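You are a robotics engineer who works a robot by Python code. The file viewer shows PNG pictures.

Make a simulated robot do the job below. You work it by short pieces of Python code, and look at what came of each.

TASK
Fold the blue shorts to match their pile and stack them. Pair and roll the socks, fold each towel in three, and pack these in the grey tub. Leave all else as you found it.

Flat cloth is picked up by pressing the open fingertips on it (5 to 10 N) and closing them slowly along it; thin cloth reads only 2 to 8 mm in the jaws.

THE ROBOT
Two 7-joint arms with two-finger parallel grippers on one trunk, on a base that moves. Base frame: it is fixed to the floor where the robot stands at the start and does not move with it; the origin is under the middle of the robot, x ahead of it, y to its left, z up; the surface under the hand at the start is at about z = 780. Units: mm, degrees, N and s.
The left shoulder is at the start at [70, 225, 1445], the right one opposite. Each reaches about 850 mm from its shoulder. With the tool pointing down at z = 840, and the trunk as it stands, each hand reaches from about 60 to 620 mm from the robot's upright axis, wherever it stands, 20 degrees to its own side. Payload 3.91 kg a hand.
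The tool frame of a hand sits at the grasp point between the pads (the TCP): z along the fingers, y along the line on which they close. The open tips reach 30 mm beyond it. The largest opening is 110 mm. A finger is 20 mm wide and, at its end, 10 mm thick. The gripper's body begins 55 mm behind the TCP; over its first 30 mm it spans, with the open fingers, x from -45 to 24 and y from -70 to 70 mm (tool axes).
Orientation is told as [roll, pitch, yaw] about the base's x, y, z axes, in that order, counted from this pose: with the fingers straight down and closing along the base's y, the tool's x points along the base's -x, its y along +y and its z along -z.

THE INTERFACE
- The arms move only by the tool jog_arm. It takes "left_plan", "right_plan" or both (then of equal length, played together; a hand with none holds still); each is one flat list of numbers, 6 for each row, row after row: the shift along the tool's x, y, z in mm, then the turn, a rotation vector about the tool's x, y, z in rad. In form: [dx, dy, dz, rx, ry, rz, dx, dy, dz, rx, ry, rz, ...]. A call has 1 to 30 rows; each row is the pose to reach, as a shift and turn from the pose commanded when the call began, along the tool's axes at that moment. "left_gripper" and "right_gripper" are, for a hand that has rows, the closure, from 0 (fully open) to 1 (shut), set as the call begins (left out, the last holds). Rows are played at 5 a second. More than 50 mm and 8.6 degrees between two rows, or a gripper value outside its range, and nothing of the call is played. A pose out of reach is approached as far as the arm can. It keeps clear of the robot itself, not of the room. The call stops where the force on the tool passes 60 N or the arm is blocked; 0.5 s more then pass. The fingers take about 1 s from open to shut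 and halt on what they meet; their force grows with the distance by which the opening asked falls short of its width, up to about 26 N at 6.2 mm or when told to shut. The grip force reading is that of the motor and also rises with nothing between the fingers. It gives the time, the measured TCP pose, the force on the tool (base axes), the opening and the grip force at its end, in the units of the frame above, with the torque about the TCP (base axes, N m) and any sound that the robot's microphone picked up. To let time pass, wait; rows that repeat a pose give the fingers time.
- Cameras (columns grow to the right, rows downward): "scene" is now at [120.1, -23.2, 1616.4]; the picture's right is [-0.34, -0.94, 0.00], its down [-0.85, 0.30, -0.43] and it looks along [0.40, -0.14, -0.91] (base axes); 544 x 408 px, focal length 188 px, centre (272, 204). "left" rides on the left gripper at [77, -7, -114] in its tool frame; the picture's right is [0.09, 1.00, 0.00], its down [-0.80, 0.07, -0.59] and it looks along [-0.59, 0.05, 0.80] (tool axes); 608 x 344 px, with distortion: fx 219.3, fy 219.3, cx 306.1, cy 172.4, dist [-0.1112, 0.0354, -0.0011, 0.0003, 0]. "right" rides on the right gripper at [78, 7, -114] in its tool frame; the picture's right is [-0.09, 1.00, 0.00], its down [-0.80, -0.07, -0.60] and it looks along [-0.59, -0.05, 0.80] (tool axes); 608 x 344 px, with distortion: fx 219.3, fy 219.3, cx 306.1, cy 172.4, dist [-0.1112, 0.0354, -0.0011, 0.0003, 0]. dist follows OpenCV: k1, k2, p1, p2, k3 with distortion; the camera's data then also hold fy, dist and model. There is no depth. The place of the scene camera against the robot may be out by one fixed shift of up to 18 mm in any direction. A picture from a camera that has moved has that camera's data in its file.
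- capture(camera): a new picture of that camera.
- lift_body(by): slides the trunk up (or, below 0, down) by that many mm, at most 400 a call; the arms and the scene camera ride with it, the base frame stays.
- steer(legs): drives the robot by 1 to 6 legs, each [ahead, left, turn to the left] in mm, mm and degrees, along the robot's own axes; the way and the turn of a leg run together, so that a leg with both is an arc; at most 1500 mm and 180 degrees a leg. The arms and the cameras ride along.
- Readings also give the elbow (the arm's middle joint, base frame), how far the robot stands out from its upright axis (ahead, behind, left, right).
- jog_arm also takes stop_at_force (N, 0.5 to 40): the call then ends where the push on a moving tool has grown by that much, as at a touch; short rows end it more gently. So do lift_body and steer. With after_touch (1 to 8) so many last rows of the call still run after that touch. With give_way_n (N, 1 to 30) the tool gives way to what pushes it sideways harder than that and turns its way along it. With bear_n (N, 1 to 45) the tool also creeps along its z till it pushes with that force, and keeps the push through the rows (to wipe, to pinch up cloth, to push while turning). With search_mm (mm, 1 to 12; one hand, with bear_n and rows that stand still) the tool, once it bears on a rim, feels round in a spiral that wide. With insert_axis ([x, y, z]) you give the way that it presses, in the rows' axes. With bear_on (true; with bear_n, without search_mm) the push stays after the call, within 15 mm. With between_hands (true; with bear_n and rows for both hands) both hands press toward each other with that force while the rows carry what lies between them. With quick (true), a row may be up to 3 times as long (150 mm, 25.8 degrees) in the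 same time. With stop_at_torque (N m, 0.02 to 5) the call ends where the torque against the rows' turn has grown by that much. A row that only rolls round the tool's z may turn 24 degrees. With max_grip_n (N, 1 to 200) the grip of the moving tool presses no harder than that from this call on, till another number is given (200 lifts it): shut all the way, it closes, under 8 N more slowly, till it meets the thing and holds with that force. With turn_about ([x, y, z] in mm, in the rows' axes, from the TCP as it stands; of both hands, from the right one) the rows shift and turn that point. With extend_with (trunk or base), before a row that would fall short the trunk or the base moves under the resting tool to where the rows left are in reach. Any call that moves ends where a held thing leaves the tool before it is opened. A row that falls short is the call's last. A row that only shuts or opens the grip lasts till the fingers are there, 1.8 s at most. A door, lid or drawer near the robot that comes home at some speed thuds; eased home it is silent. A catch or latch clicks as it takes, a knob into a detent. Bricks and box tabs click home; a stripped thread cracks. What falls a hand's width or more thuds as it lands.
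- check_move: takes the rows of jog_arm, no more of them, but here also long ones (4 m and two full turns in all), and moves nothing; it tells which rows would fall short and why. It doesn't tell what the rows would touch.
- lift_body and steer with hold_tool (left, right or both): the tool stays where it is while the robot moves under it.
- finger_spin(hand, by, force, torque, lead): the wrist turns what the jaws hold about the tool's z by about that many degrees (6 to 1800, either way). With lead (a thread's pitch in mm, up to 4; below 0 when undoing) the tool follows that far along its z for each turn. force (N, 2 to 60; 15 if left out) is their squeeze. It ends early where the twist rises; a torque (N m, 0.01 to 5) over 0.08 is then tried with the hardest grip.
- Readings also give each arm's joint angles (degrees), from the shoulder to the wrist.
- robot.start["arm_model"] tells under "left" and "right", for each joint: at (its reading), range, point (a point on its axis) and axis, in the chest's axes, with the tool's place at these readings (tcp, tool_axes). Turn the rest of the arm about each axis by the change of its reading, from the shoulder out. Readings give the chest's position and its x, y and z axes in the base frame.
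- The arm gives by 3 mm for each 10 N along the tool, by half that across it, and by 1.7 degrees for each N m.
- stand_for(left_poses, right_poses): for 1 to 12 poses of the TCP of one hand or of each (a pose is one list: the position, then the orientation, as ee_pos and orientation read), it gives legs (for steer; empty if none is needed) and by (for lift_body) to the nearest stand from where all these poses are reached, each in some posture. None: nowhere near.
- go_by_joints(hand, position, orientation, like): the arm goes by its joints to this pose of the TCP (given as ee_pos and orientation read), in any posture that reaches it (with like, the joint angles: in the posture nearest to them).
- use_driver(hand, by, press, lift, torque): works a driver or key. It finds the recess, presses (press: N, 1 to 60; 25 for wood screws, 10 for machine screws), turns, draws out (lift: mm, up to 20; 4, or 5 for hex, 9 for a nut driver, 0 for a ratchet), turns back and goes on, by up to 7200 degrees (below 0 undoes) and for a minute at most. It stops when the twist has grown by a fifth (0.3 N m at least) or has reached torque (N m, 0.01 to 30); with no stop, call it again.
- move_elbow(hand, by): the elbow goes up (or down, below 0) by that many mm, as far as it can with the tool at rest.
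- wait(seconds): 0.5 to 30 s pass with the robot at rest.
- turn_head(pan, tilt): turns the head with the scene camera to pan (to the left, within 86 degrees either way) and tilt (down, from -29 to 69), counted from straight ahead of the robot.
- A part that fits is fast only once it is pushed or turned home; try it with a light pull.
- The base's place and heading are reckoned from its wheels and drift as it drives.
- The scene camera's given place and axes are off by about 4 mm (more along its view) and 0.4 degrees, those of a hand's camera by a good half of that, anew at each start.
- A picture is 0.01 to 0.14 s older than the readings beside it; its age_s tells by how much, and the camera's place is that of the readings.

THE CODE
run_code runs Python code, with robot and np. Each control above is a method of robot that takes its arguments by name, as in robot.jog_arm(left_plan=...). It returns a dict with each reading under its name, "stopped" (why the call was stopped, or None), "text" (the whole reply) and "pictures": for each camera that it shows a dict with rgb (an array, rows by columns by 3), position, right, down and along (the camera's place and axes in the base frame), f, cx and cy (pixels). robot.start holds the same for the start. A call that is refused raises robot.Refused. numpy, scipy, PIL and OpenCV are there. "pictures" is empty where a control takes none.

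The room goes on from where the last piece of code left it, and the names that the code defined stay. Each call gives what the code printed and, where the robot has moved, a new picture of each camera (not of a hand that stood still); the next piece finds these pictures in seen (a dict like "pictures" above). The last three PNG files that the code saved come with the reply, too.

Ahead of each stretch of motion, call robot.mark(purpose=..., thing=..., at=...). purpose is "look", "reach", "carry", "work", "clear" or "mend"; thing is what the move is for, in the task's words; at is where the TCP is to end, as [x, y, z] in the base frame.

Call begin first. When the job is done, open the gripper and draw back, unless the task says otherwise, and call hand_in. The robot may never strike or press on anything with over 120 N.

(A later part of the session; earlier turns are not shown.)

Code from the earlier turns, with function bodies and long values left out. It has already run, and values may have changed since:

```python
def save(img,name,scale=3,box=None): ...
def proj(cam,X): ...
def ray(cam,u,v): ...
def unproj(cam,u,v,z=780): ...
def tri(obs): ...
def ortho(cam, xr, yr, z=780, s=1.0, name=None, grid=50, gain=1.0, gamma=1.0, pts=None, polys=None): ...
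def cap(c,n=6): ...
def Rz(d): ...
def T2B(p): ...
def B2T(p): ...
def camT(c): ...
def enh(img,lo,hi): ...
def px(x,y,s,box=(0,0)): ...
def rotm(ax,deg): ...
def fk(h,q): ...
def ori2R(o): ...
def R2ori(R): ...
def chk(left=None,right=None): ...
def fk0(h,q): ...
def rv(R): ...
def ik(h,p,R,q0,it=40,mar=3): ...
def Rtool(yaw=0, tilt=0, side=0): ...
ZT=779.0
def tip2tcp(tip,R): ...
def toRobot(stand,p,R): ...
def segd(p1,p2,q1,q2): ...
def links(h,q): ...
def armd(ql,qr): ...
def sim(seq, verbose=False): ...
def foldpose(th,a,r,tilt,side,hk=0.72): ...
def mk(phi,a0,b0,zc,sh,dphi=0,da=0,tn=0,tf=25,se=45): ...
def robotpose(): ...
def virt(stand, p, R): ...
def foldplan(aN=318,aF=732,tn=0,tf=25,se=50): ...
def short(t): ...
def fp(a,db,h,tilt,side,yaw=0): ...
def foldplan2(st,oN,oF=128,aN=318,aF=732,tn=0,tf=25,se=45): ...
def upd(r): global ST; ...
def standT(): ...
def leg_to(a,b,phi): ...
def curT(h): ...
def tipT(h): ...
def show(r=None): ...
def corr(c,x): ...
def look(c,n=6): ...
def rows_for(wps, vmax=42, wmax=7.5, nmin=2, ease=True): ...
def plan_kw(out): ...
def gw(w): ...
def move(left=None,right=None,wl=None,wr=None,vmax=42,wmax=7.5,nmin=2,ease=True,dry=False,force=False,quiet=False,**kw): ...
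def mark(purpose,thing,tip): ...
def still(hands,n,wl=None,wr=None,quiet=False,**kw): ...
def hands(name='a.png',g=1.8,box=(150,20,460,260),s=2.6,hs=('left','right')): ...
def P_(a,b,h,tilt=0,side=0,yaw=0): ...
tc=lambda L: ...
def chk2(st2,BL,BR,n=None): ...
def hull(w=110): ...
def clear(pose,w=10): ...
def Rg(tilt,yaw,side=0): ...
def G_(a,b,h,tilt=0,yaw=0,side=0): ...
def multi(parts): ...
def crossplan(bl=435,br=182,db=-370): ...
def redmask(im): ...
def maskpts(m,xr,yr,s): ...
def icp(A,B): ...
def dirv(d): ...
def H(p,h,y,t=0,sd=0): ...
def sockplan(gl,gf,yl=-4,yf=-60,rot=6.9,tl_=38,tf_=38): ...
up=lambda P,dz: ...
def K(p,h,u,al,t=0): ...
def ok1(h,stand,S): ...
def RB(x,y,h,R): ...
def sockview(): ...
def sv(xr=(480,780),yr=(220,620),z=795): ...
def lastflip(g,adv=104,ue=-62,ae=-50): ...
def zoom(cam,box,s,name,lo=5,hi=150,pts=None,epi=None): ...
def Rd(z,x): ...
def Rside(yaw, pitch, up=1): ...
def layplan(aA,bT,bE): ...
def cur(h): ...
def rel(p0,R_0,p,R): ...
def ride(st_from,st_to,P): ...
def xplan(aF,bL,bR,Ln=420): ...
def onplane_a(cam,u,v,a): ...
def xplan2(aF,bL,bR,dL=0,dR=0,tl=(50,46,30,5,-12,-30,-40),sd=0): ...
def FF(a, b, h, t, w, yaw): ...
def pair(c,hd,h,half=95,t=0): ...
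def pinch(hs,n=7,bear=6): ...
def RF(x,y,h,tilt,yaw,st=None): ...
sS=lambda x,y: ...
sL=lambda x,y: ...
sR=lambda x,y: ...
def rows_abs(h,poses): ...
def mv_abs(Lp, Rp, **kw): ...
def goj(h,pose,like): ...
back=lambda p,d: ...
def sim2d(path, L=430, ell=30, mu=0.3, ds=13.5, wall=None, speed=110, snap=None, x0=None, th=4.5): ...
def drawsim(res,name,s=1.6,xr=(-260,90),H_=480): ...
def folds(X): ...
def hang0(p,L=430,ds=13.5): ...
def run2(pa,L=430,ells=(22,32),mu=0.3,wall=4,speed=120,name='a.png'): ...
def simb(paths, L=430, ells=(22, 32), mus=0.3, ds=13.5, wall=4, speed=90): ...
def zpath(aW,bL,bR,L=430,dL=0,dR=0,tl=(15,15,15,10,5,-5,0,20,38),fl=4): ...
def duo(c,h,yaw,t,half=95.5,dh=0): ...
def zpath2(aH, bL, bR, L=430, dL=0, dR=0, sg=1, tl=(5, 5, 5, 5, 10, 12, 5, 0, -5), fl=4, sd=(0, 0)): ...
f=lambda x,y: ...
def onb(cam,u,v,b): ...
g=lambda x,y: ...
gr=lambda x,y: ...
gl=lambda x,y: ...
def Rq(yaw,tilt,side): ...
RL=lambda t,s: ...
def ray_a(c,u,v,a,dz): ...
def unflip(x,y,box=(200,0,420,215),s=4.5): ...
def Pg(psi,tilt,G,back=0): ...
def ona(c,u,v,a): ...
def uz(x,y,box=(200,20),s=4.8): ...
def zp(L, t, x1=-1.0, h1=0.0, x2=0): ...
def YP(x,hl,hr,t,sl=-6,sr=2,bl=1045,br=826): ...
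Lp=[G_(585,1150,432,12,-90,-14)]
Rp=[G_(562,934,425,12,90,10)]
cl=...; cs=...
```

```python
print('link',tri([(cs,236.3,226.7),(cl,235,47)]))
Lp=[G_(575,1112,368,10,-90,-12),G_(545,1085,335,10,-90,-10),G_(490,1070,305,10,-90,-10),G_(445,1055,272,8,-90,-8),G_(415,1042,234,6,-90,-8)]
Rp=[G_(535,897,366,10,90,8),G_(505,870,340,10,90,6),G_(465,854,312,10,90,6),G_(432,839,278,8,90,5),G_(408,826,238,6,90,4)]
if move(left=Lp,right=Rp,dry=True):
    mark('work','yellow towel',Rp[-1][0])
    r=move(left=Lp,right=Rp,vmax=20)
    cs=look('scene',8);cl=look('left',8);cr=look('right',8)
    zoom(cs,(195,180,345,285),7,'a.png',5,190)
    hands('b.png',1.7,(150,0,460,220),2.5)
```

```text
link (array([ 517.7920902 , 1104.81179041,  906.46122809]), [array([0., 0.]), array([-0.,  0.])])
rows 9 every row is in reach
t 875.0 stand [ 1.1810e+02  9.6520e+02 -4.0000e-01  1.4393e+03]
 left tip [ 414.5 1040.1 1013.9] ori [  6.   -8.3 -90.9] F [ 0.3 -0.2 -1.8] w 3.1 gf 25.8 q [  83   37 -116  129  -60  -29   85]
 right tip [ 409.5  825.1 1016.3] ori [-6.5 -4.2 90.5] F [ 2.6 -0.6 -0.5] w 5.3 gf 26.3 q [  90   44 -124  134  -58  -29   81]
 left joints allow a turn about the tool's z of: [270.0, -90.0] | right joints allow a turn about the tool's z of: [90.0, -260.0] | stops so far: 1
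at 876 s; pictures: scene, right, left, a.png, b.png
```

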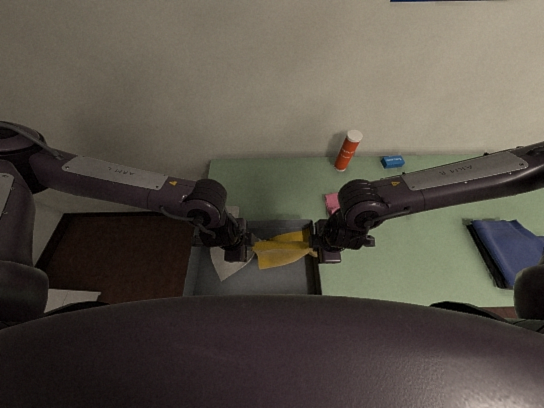

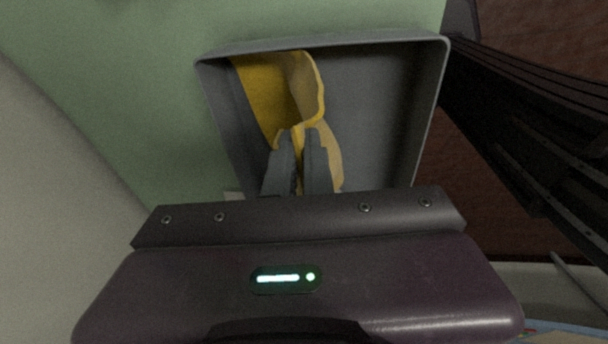

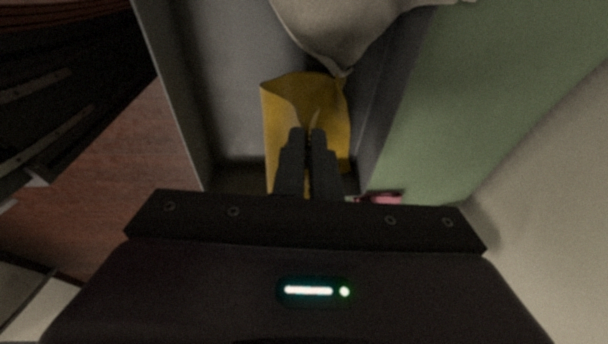

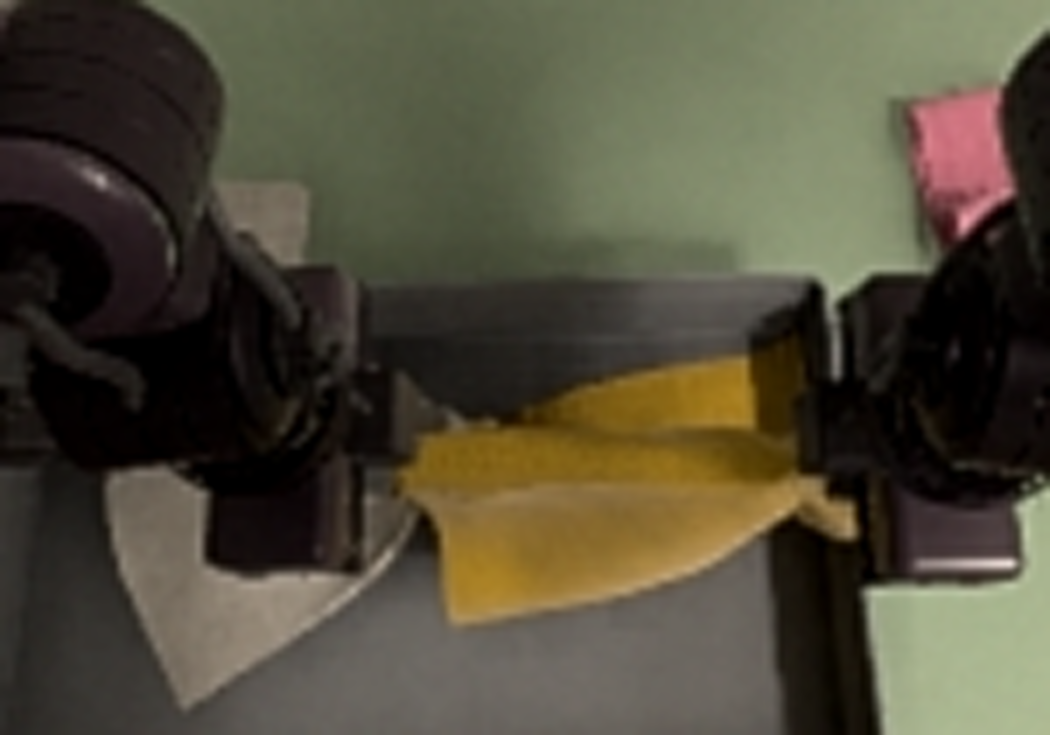

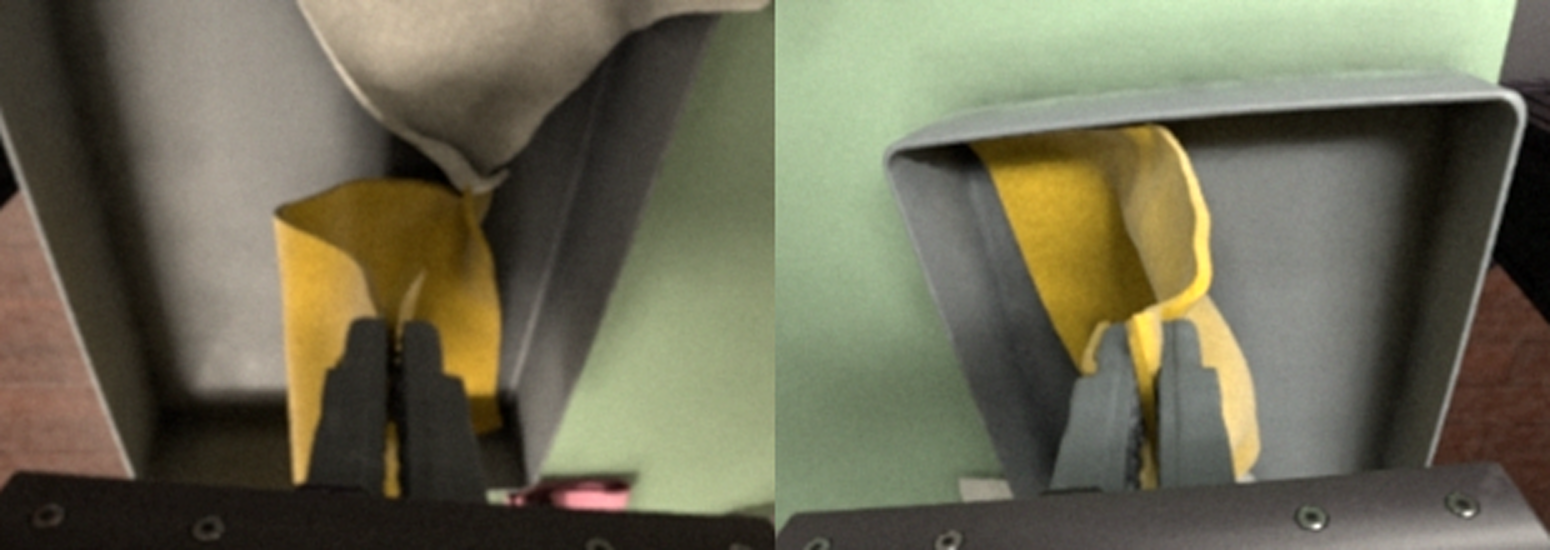

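```python
for nm,c,u,v,z in [('link',cl,340,76,795),('Ledge',cl,300,72,790),('hemL',cl,349,110,786),('Q',cl,350,172,786),('hemR',cr,230,58,786),('hemR2',cr,272,148,786),('bendR',cr,281,75,790),('bendR2',cr,298,118,790),
  ('s hem',cs,195+530/7-.5,180+412/7-.5,786),('s hem2',cs,195+750/7-.5,180+357/7-.5,786),('s Q',cs,195+795/7-.5,180+352/7-.5,786)]:
    print(nm,np.round(unproj(c,u,v,z)))
print('belly',tri([(cl,260.5,85),(cs,195+450/7-.5,180+625/7-.5)]))
zoom(cl,(230,20,390,190),6,'a.png',5,130)
zoom(cr,(190,20,370,200),5.5,'b.png',5,150)
```

```text
link [ 491. 1008.  795.]
Ledge [ 426. 1009.  790.]
hemL [523. 943. 786.]
Q [562. 779. 786.]
hemR [553. 807. 786.]
hemR2 [516. 988. 786.]
bendR [471. 840. 790.]
bendR2 [452. 920. 790.]
s hem [507. 969. 786.]
s hem2 [543. 823. 786.]
s Q [546. 793. 786.]
belly (array([ 366.56056224, 1012.65665836,  851.38599794]), [array([-1.5, -0.8]), array([ 0.3, -0.5])])
at 876 s; pictures: a.png, b.png
```

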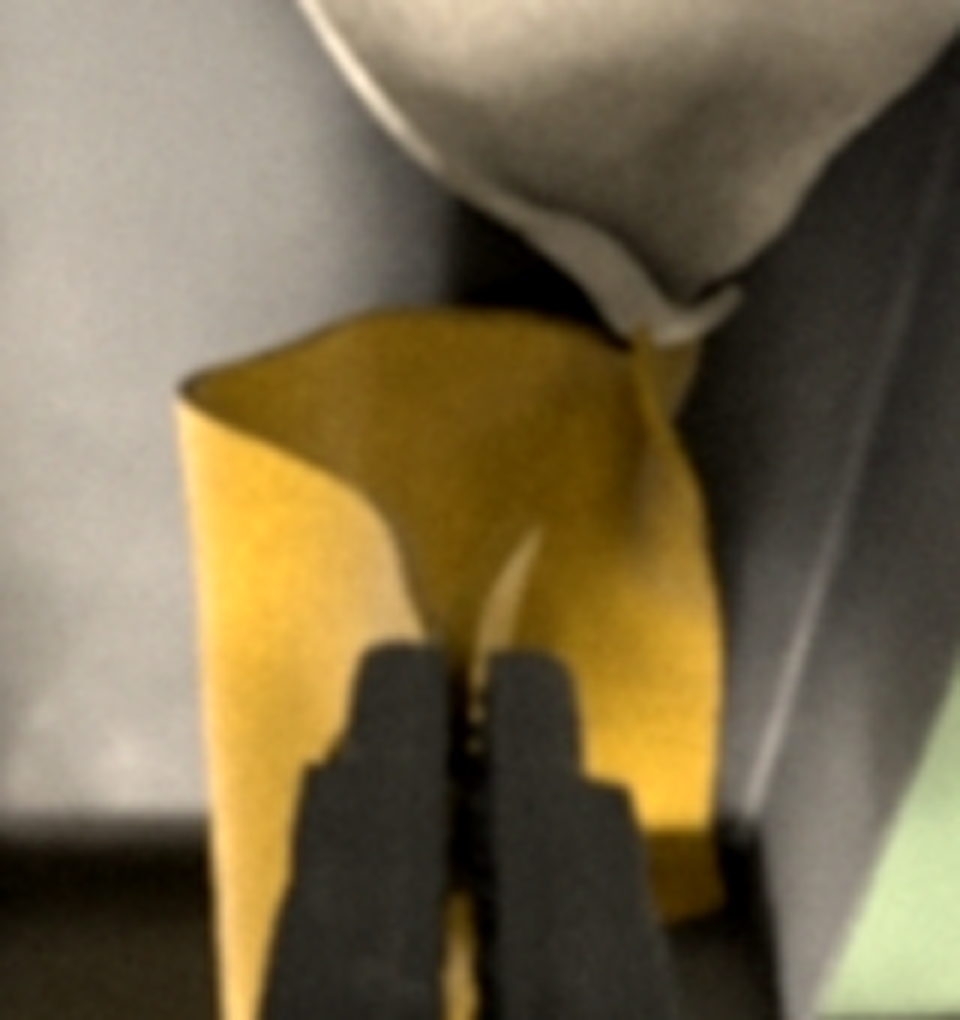

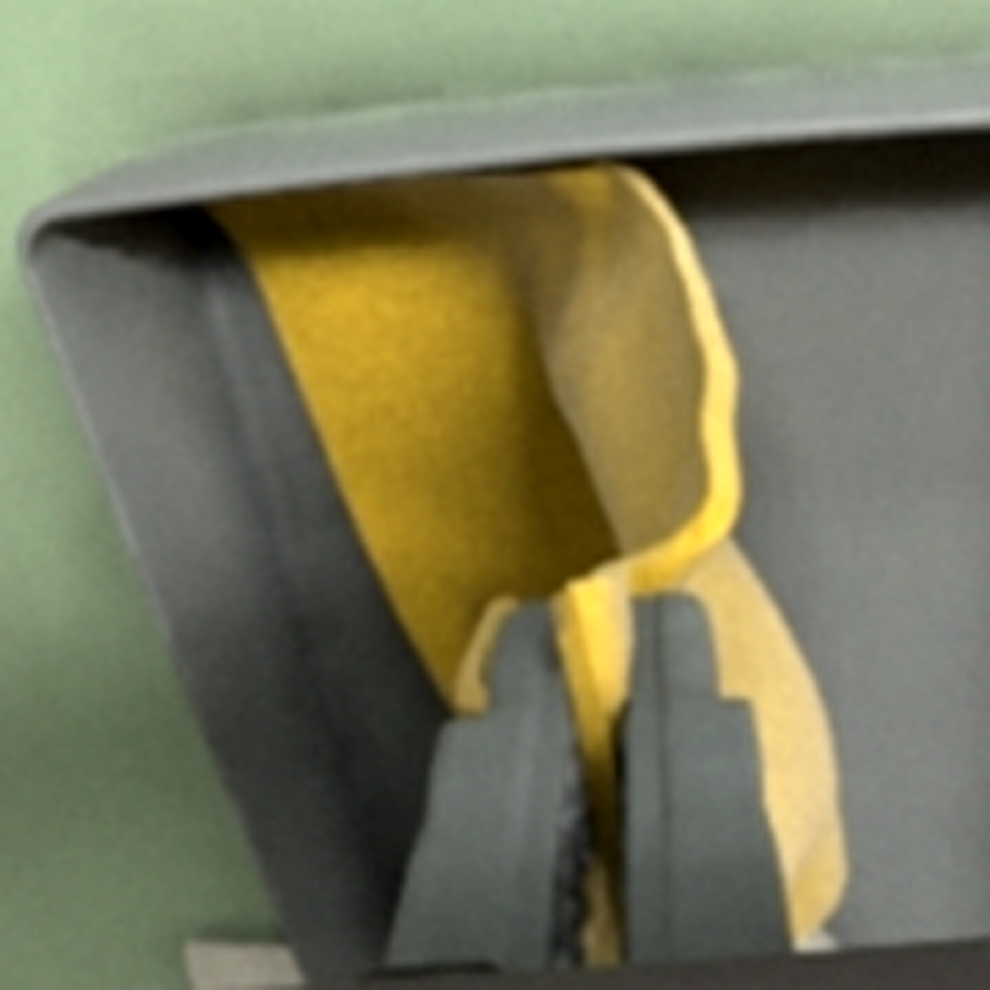

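```python
mark('work','yellow towel',[270,875,ZT+238])
r=upd(robot.steer(legs=[leg_to(-25,1015,0)]));show(r)
cs=look('scene',8);cl=look('left',8);cr=look('right',8)
zoom(cs,(205,140,365,280),6.5,'a.png',5,190)
hands('b.png',1.7,(150,0,460,220),2.5)
```

```text
t 877.8 stand [-2.3000e+01  1.0142e+03 -3.0000e-01  1.4393e+03]
 left tip [ 271.3 1091.5 1014.1] ori [  6.1  -8.2 -90.6] F [ 0.1 -1.3 -0.7] w 3.1 gf 26.2 q [  83   36 -116  129  -60  -29   86]
 right tip [ 267.6  876.8 1016.8] ori [-6.3 -3.7 90.9] F [ 2.9  0.2 -0.9] w 5.3 gf 25.5 q [  90   43 -124  133  -59  -28   82]
 stops so far: 1
at 878 s; pictures: scene, right, left, a.png, b.png
```

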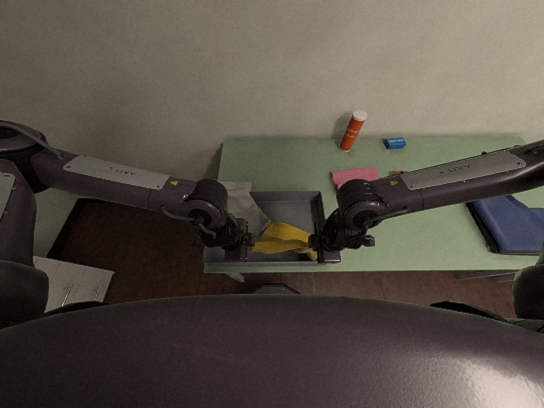

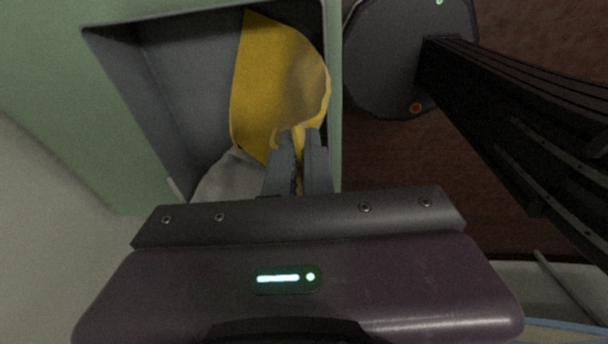

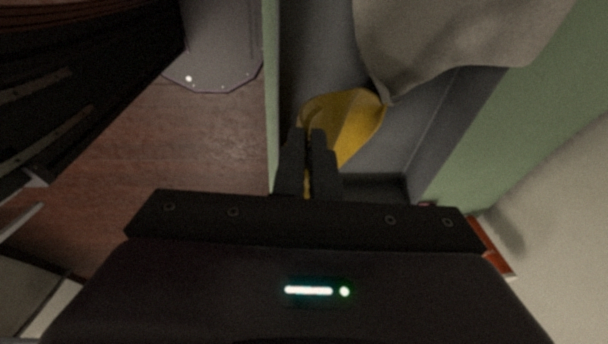

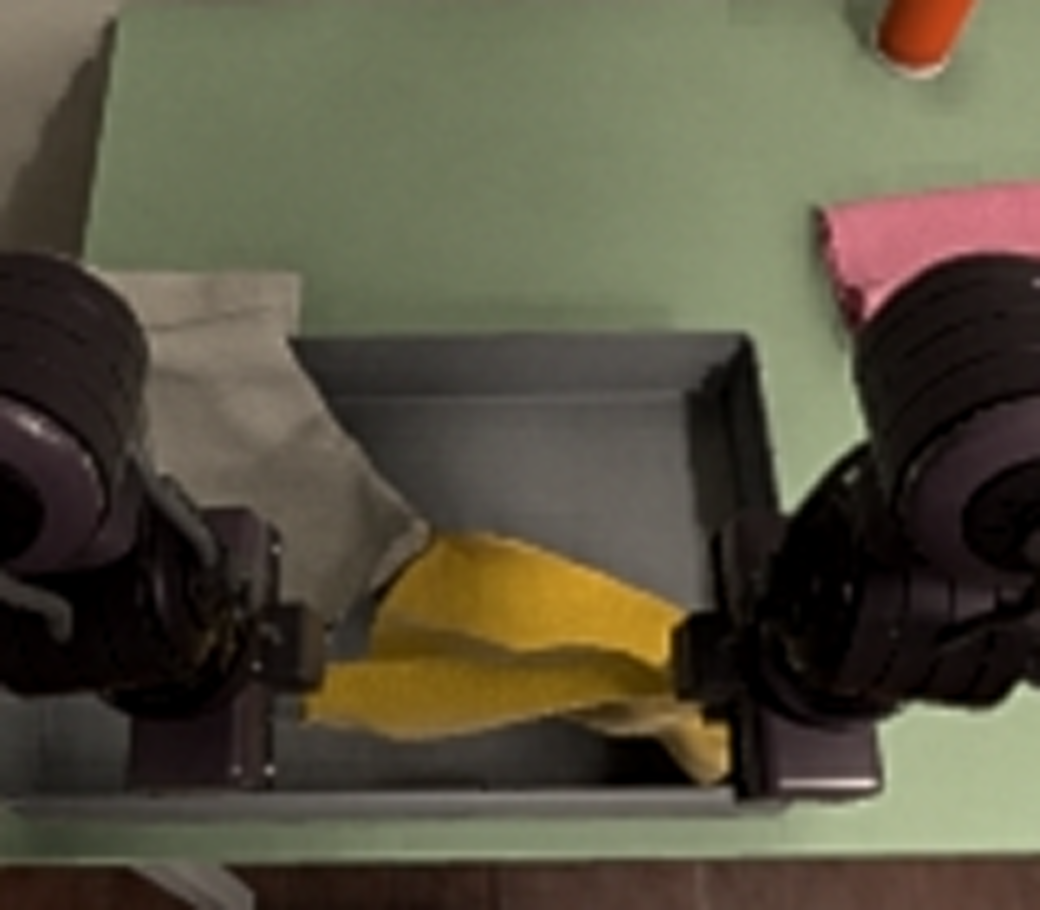

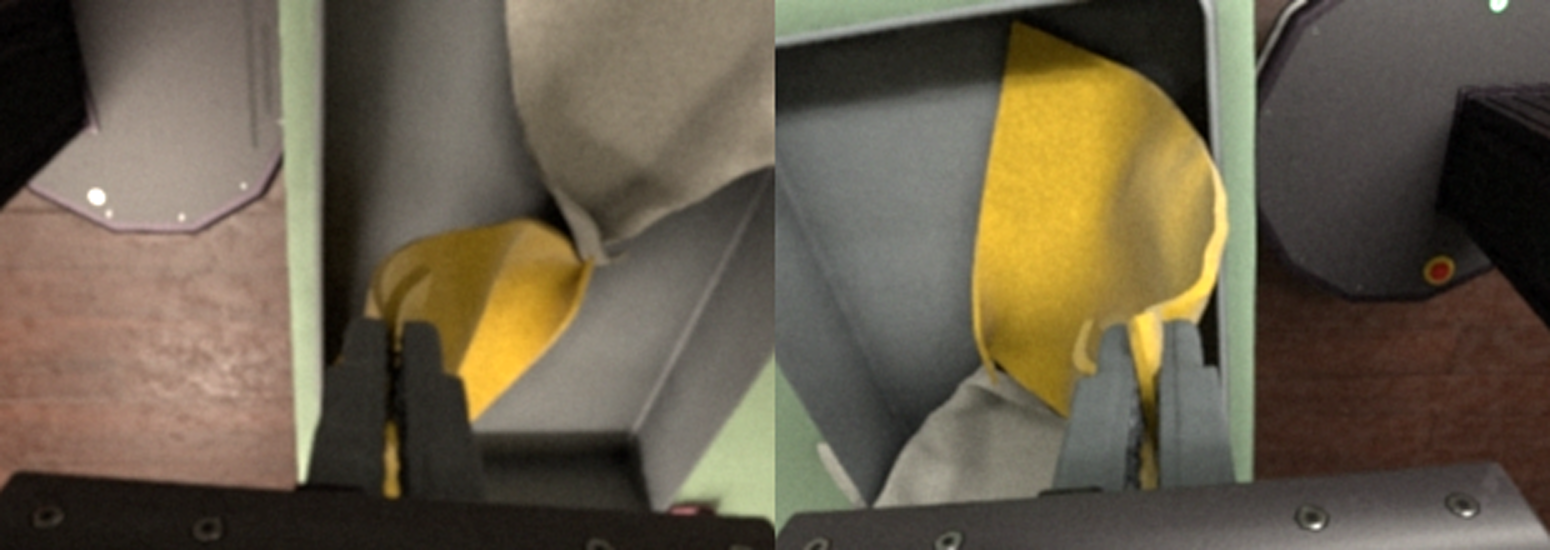

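```python
for nm,c,u,v,z in [('link',cl,386,104,795),('Ledge',cl,358,87,788),('hemL',cl,375,132,788),('Q',cr,246,9,786),('hemR',cr,231,100,786),('linkR',cr,237,150,795),('Redge',cr,290,26,790),
  ('rim near',cr,327,60,877),('rim right',cr,170,12,877),('rim nearL',cl,279,60,877)]:
    print(nm,np.round(unproj(c,u,v,z)))
ortho(cs,(220,720),(760,1330),788,1.8,'a.png',50,1.4)
```

```text
link [ 445. 1017.  795.]
Ledge [ 387. 1042.  788.]
hemL [447. 950. 788.]
Q [368. 793. 786.]
hemR [431. 929. 786.]
linkR [ 446. 1034.  795.]
Redge [305. 821. 790.]
rim near [251. 852. 877.]
rim right [428. 785. 877.]
rim nearL [ 251. 1105.  877.]
at 878 s; pictures: a.png
```

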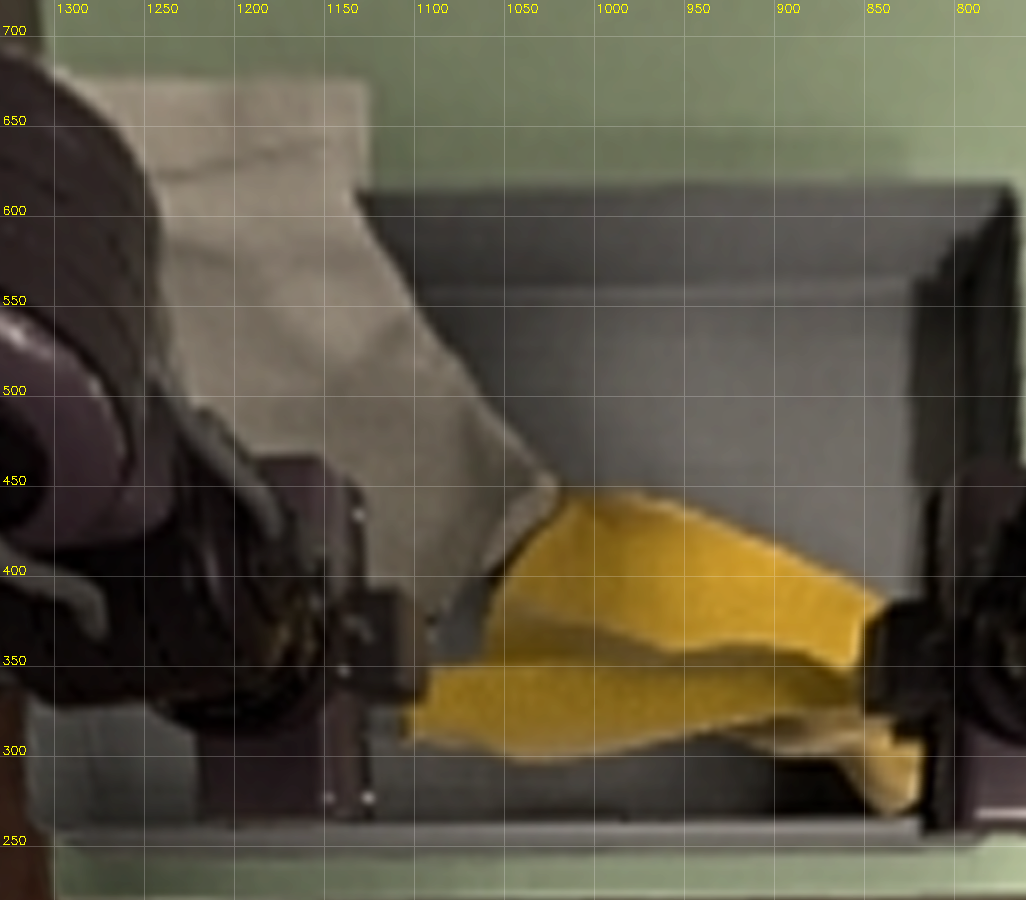

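```python
Lp=[([215,1125,ZT+228],Rz(12)@Rg(10,-90,-6)),([172,1160,ZT+212],Rz(25)@Rg(12,-90,-4))]
Rp=[([275,930,ZT+285],Rz(12)@Rg(4,90,6)),([272,990,ZT+290],Rz(25)@Rg(0,90,10))]
for l,r_ in zip(Lp,Rp): print(np.linalg.norm(np.subtract(l[0],r_[0])))
if move(left=Lp,right=Rp,dry=True):
    mark('work','yellow towel',Lp[-1][0])
    r=move(left=Lp,right=Rp,vmax=20)
    cs=look('scene',8);cl=look('left',8);cr=look('right',8)
    ortho(cs,(220,720),(760,1330),788,1.8,'a.png',50,1.4)
    hands('b.png',1.7,(150,0,460,220),2.5)
```

```text
211.83484132691675
212.09431864149497
rows 5 left hand would fall short: row 5 (row 5: the arm would meet the robot's body; short by 10.0 mm and 3.0 degrees; another posture of the arm reaches the last pose; with extend_with the robot looks for a place from which the rows are in reach)
at 878 s; pictures: scene
```

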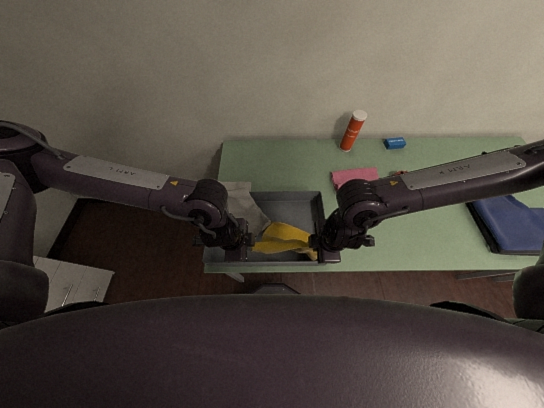

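```python
Lp=[([220,1130,ZT+222],Rz(12)@Rg(2,-90,-6)),([182,1178,ZT+198],Rz(25)@Rg(-4,-90,-6))]
Rp=[([275,936,ZT+285],Rz(12)@Rg(4,90,6)),([272,1008,ZT+286],Rz(25)@Rg(0,90,10))]
for l,r_ in zip(Lp,Rp): print(np.linalg.norm(np.subtract(l[0],r_[0])))
if move(left=Lp,right=Rp,dry=True):
    mark('work','yellow towel',Lp[-1][0])
    r=move(left=Lp,right=Rp,vmax=20)
    cs=look('scene',8);cl=look('left',8);cr=look('right',8)
    ortho(cs,(220,720),(760,1330),788,1.8,'a.png',50,1.4)
    hands('b.png',1.7,(150,0,460,220),2.5)
```

```text
211.2581359380036
211.52777595389216
rows 5 every row is in reach
t 880.7 stand [-2.2900e+01  1.0142e+03 -3.0000e-01  1.4413e+03]
 left tip [ 183.3 1178.2  977.5] ori [ -4.   -6.1 -64.7] F [-0.7 -0.8 -0.6] w 3.1 gf 25.4 q [  74   59 -124  136  -50  -35   89]
 right tip [ 273.9 1008.  1064.8] ori [ 1.00e-01 -1.00e+01  1.15e+02] F [ 0.8  1.5 -0.5] w 5.3 gf 25.8 q [  92   22 -110  122  -63   -6   72]
 left joints allow a turn about the tool's z of: [270.0, -80.0] | right joints allow a turn about the tool's z of: [100.0, -260.0] | stops so far: 1
at 881 s; pictures: scene, right, left, a.png, b.png
```

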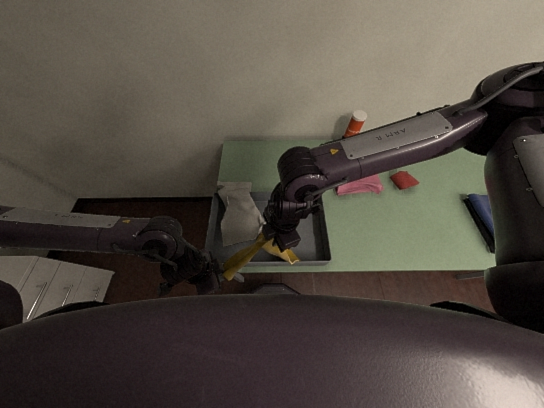

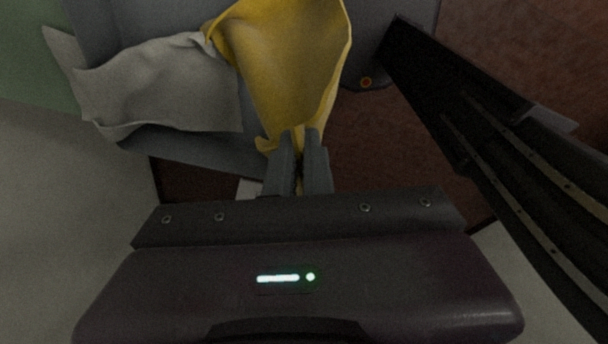

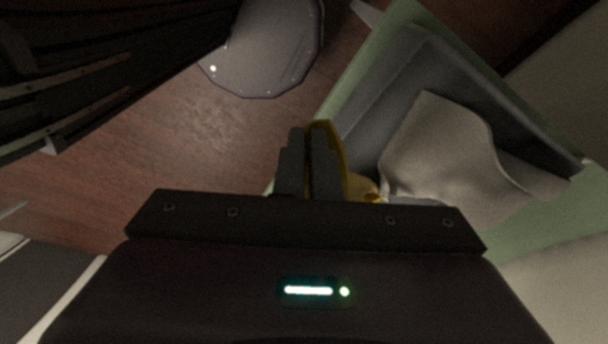

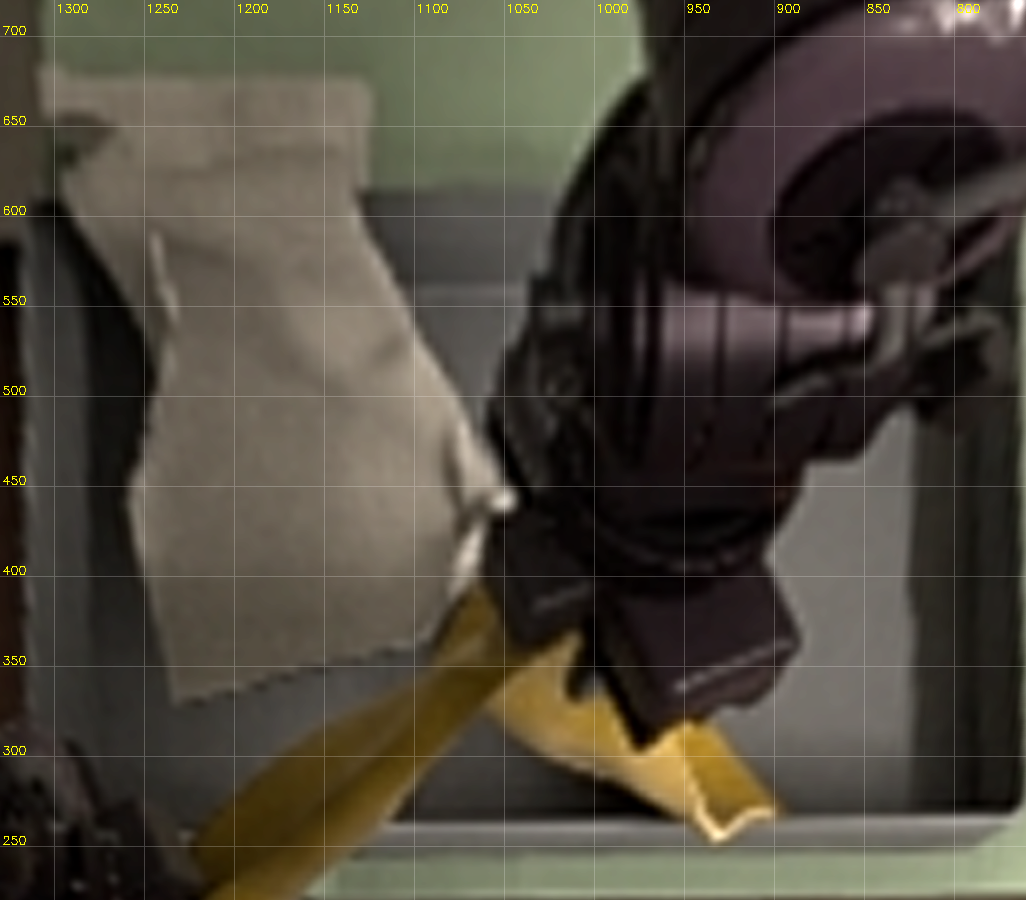

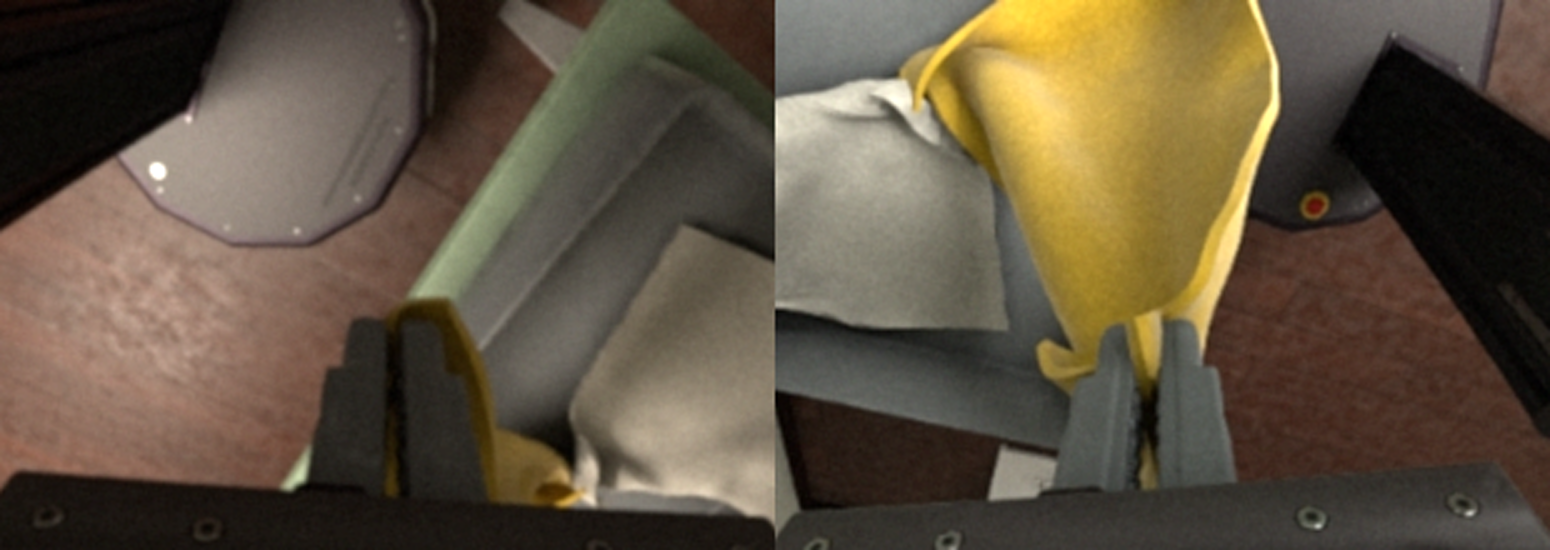

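```python
print(tri([(cr,207,42),(cl,383,198)]), np.round(unproj(cr,207,42,795)),np.round(unproj(cl,383,198,795)))
zoom(cr,(40,0,360,160),3.5,'a.png',5,170)
```

```text
(array([ 414.26403103, 1049.61726052,  822.39316593]), [array([-0.8,  0.3]), array([-0.6, -0.2])]) [ 421. 1059.  795.] [ 441. 1030.  795.]
at 881 s; pictures: a.png
```

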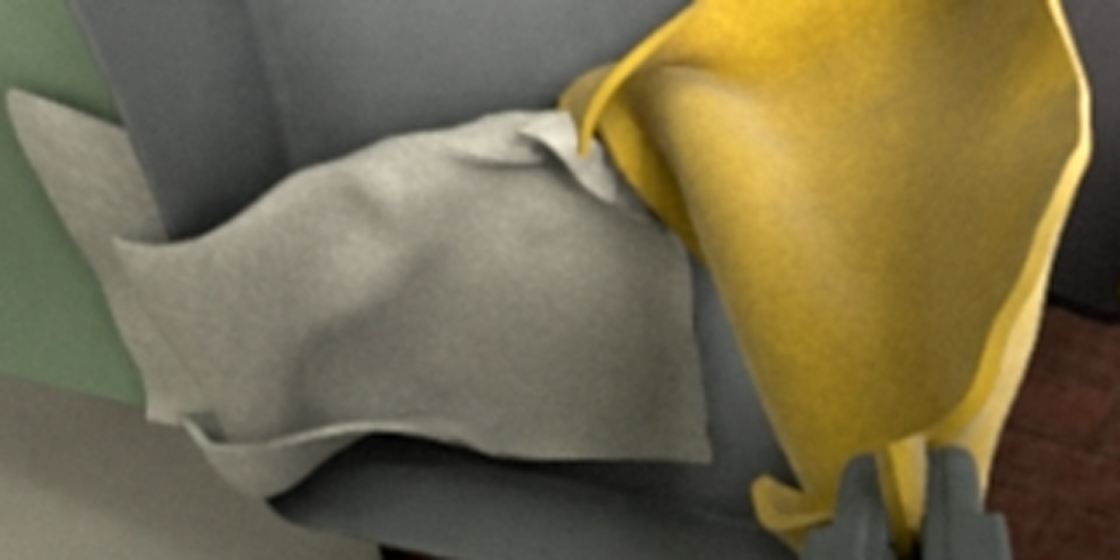

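```python
Lp=[([280,1130,ZT+290],Rz(12)@Rg(0,-90,-8)),G_(375,1065,325,4,-90,-10),G_(385,1048,312,6,-90,-10),G_(355,1036,280,6,-90,-9),G_(326,1026,242,5,-90,-7)]
Rp=[([330,935,ZT+350],Rz(12)@Rg(0,90,10)),G_(415,855,358,4,90,8),G_(395,836,328,6,90,6),G_(350,823,292,6,90,5),G_(312,814,238,5,90,3)]
for l,r_ in zip(Lp,Rp): print(round(np.linalg.norm(np.subtract(l[0],r_[0]))),end=' ')
if move(left=Lp,right=Rp,dry=True):
    mark('work','yellow towel',Rp[-1][0])
    r=move(left=Lp,right=Rp,vmax=20)
    cs=look('scene',8);cl=look('left',8);cr=look('right',8)
    ortho(cs,(220,720),(760,1330),788,1.8,'a.png',50,1.4)
    hands('b.png',1.7,(150,0,460,220),2.5)
```

```text
210 216 213 213 212 rows 12 every row is in reach
t 886.7 stand [-2.2900e+01  1.0142e+03 -3.0000e-01  1.4393e+03]
 left tip [ 326.  1026.8 1019.8] ori [  4.9  -7.  -90.4] F [-0.2 -1.5 -1.9] w 3.1 gf 25.4 q [  84   22 -111  115  -64  -19   89]
 right tip [ 311.2  814.6 1017.1] ori [-5.1 -3.1 90.4] F [ 2.9  1.3 -0.6] w 5.3 gf 26.1 q [  92   57 -123  128  -59  -22   64]
 left joints allow a turn about the tool's z of: [280.0, -90.0] | right joints allow a turn about the tool's z of: [110.0, -240.0] | stops so far: 1
at 887 s; pictures: scene, right, left, a.png, b.png
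```

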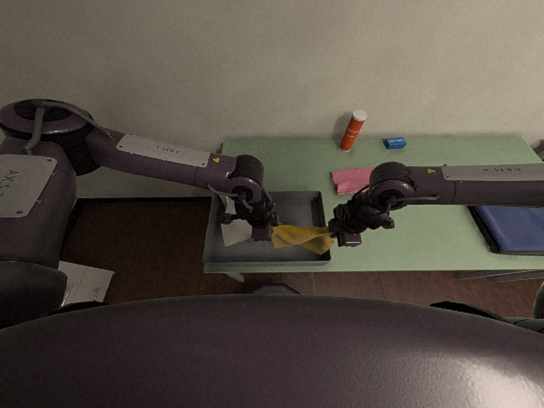

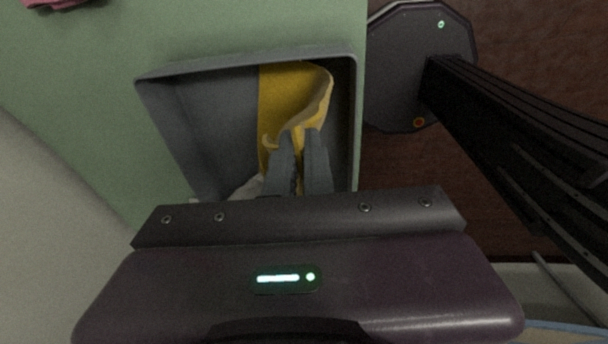

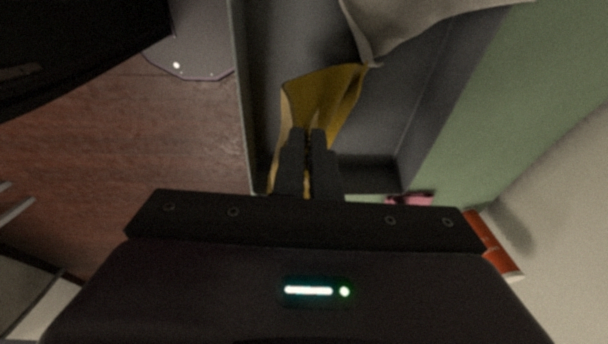

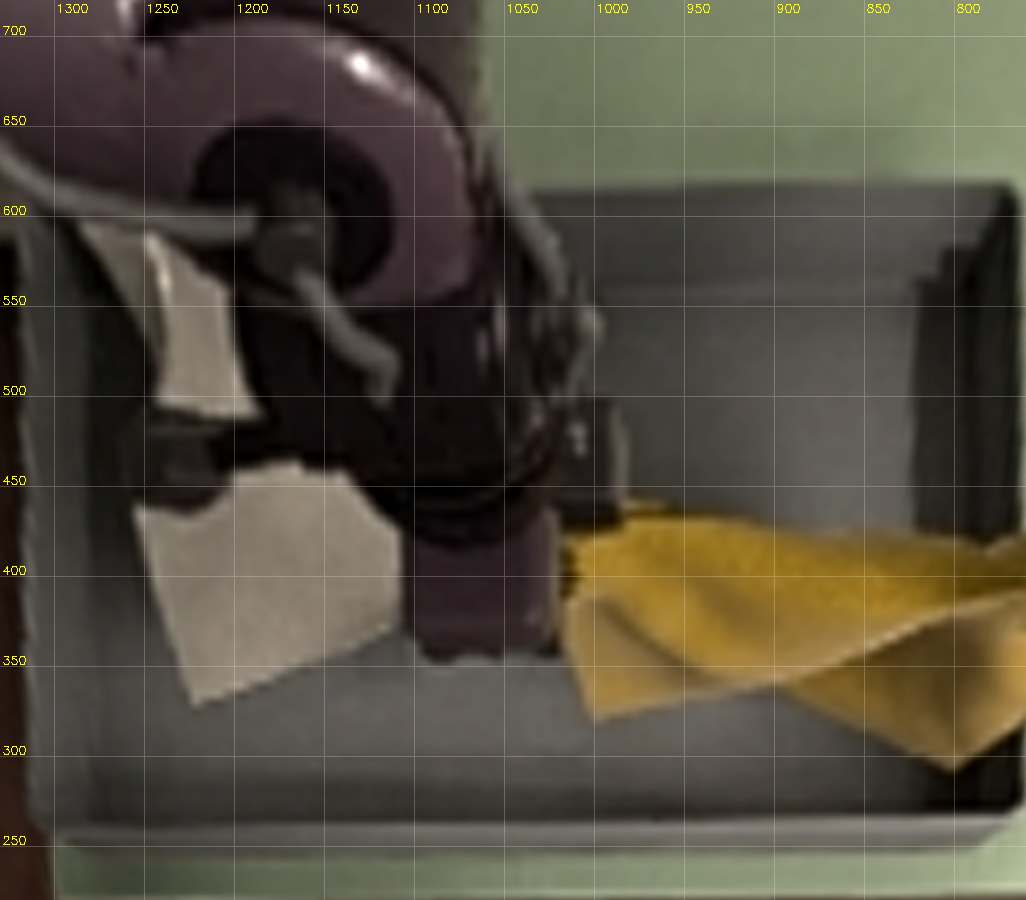

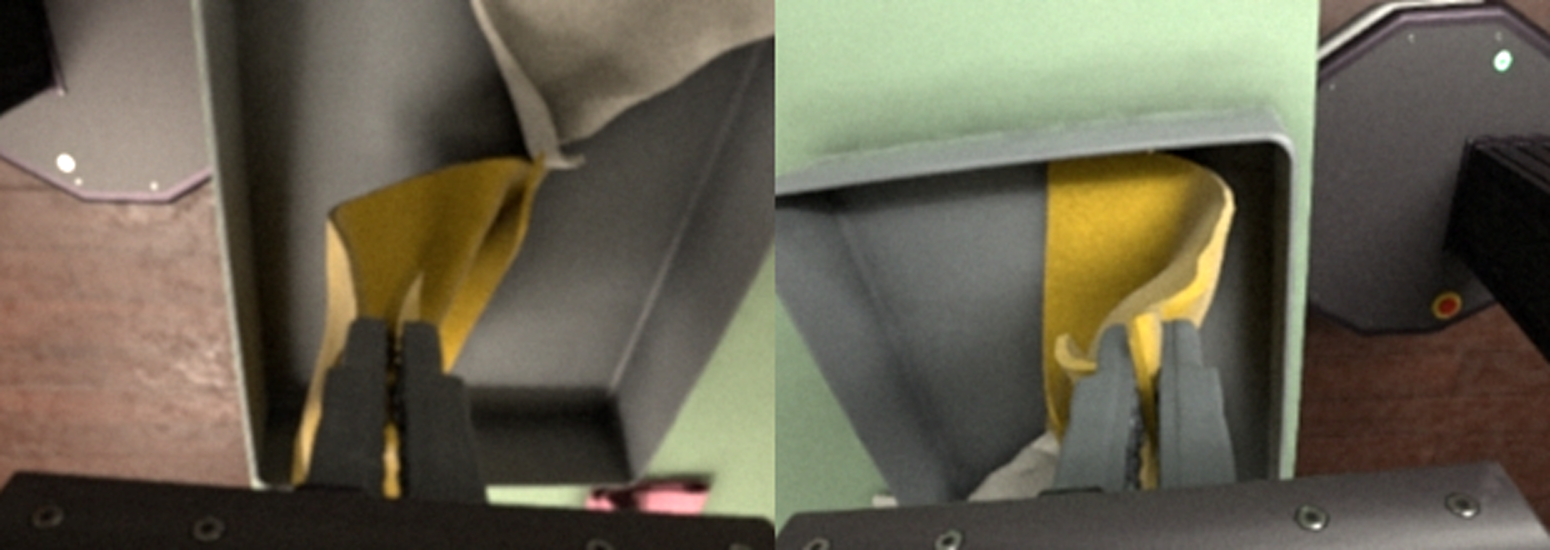

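```python
for nm,c,u,v,z in [('link',cl,367,64,795),('Ledge',cl,325,70,795),('hemL',cl,355,105,788),('hemL2',cl,329,146,786),('hemR',cr,259,67,786),('hemR2',cr,258,120,786),('hemR3',cr,260,165,790)]:
    print(nm,np.round(unproj(c,u,v,z)))
pL=proj(cs,np.array([320,1000,788.]));pR=proj(cs,np.array([292,802,788.]))
print('bellyL',tri([(cl,282,86),(cs,*pL)]));print('bellyR',tri([(cr,332,78),(cs,*pR)]))
zoom(cl,(240,30,400,200),5.5,'a.png',5,130)
zoom(cr,(220,40,380,200),5.5,'b.png',5,150)
zoom(cs,(260,210,345,265),11,'c.png',5,190)
```

```text
link [ 440. 1022.  795.]
Ledge [ 374. 1007.  795.]
hemL [440. 947. 788.]
hemL2 [407. 850. 786.]
hemR [403. 810. 786.]
hemR2 [425. 904. 786.]
hemR3 [ 444. 1009.  790.]
bellyL (array([ 305.08031702, 1000.06672764,  850.42368251]), [array([-0.8, -0.7]), array([ 0.2, -0.3])])
bellyR (array([282.04989168, 817.85538651, 845.7101608 ]), [array([ 2.2, -1.1]), array([-0.4, -0.8])])
at 887 s; pictures: a.png, b.png, c.png
```

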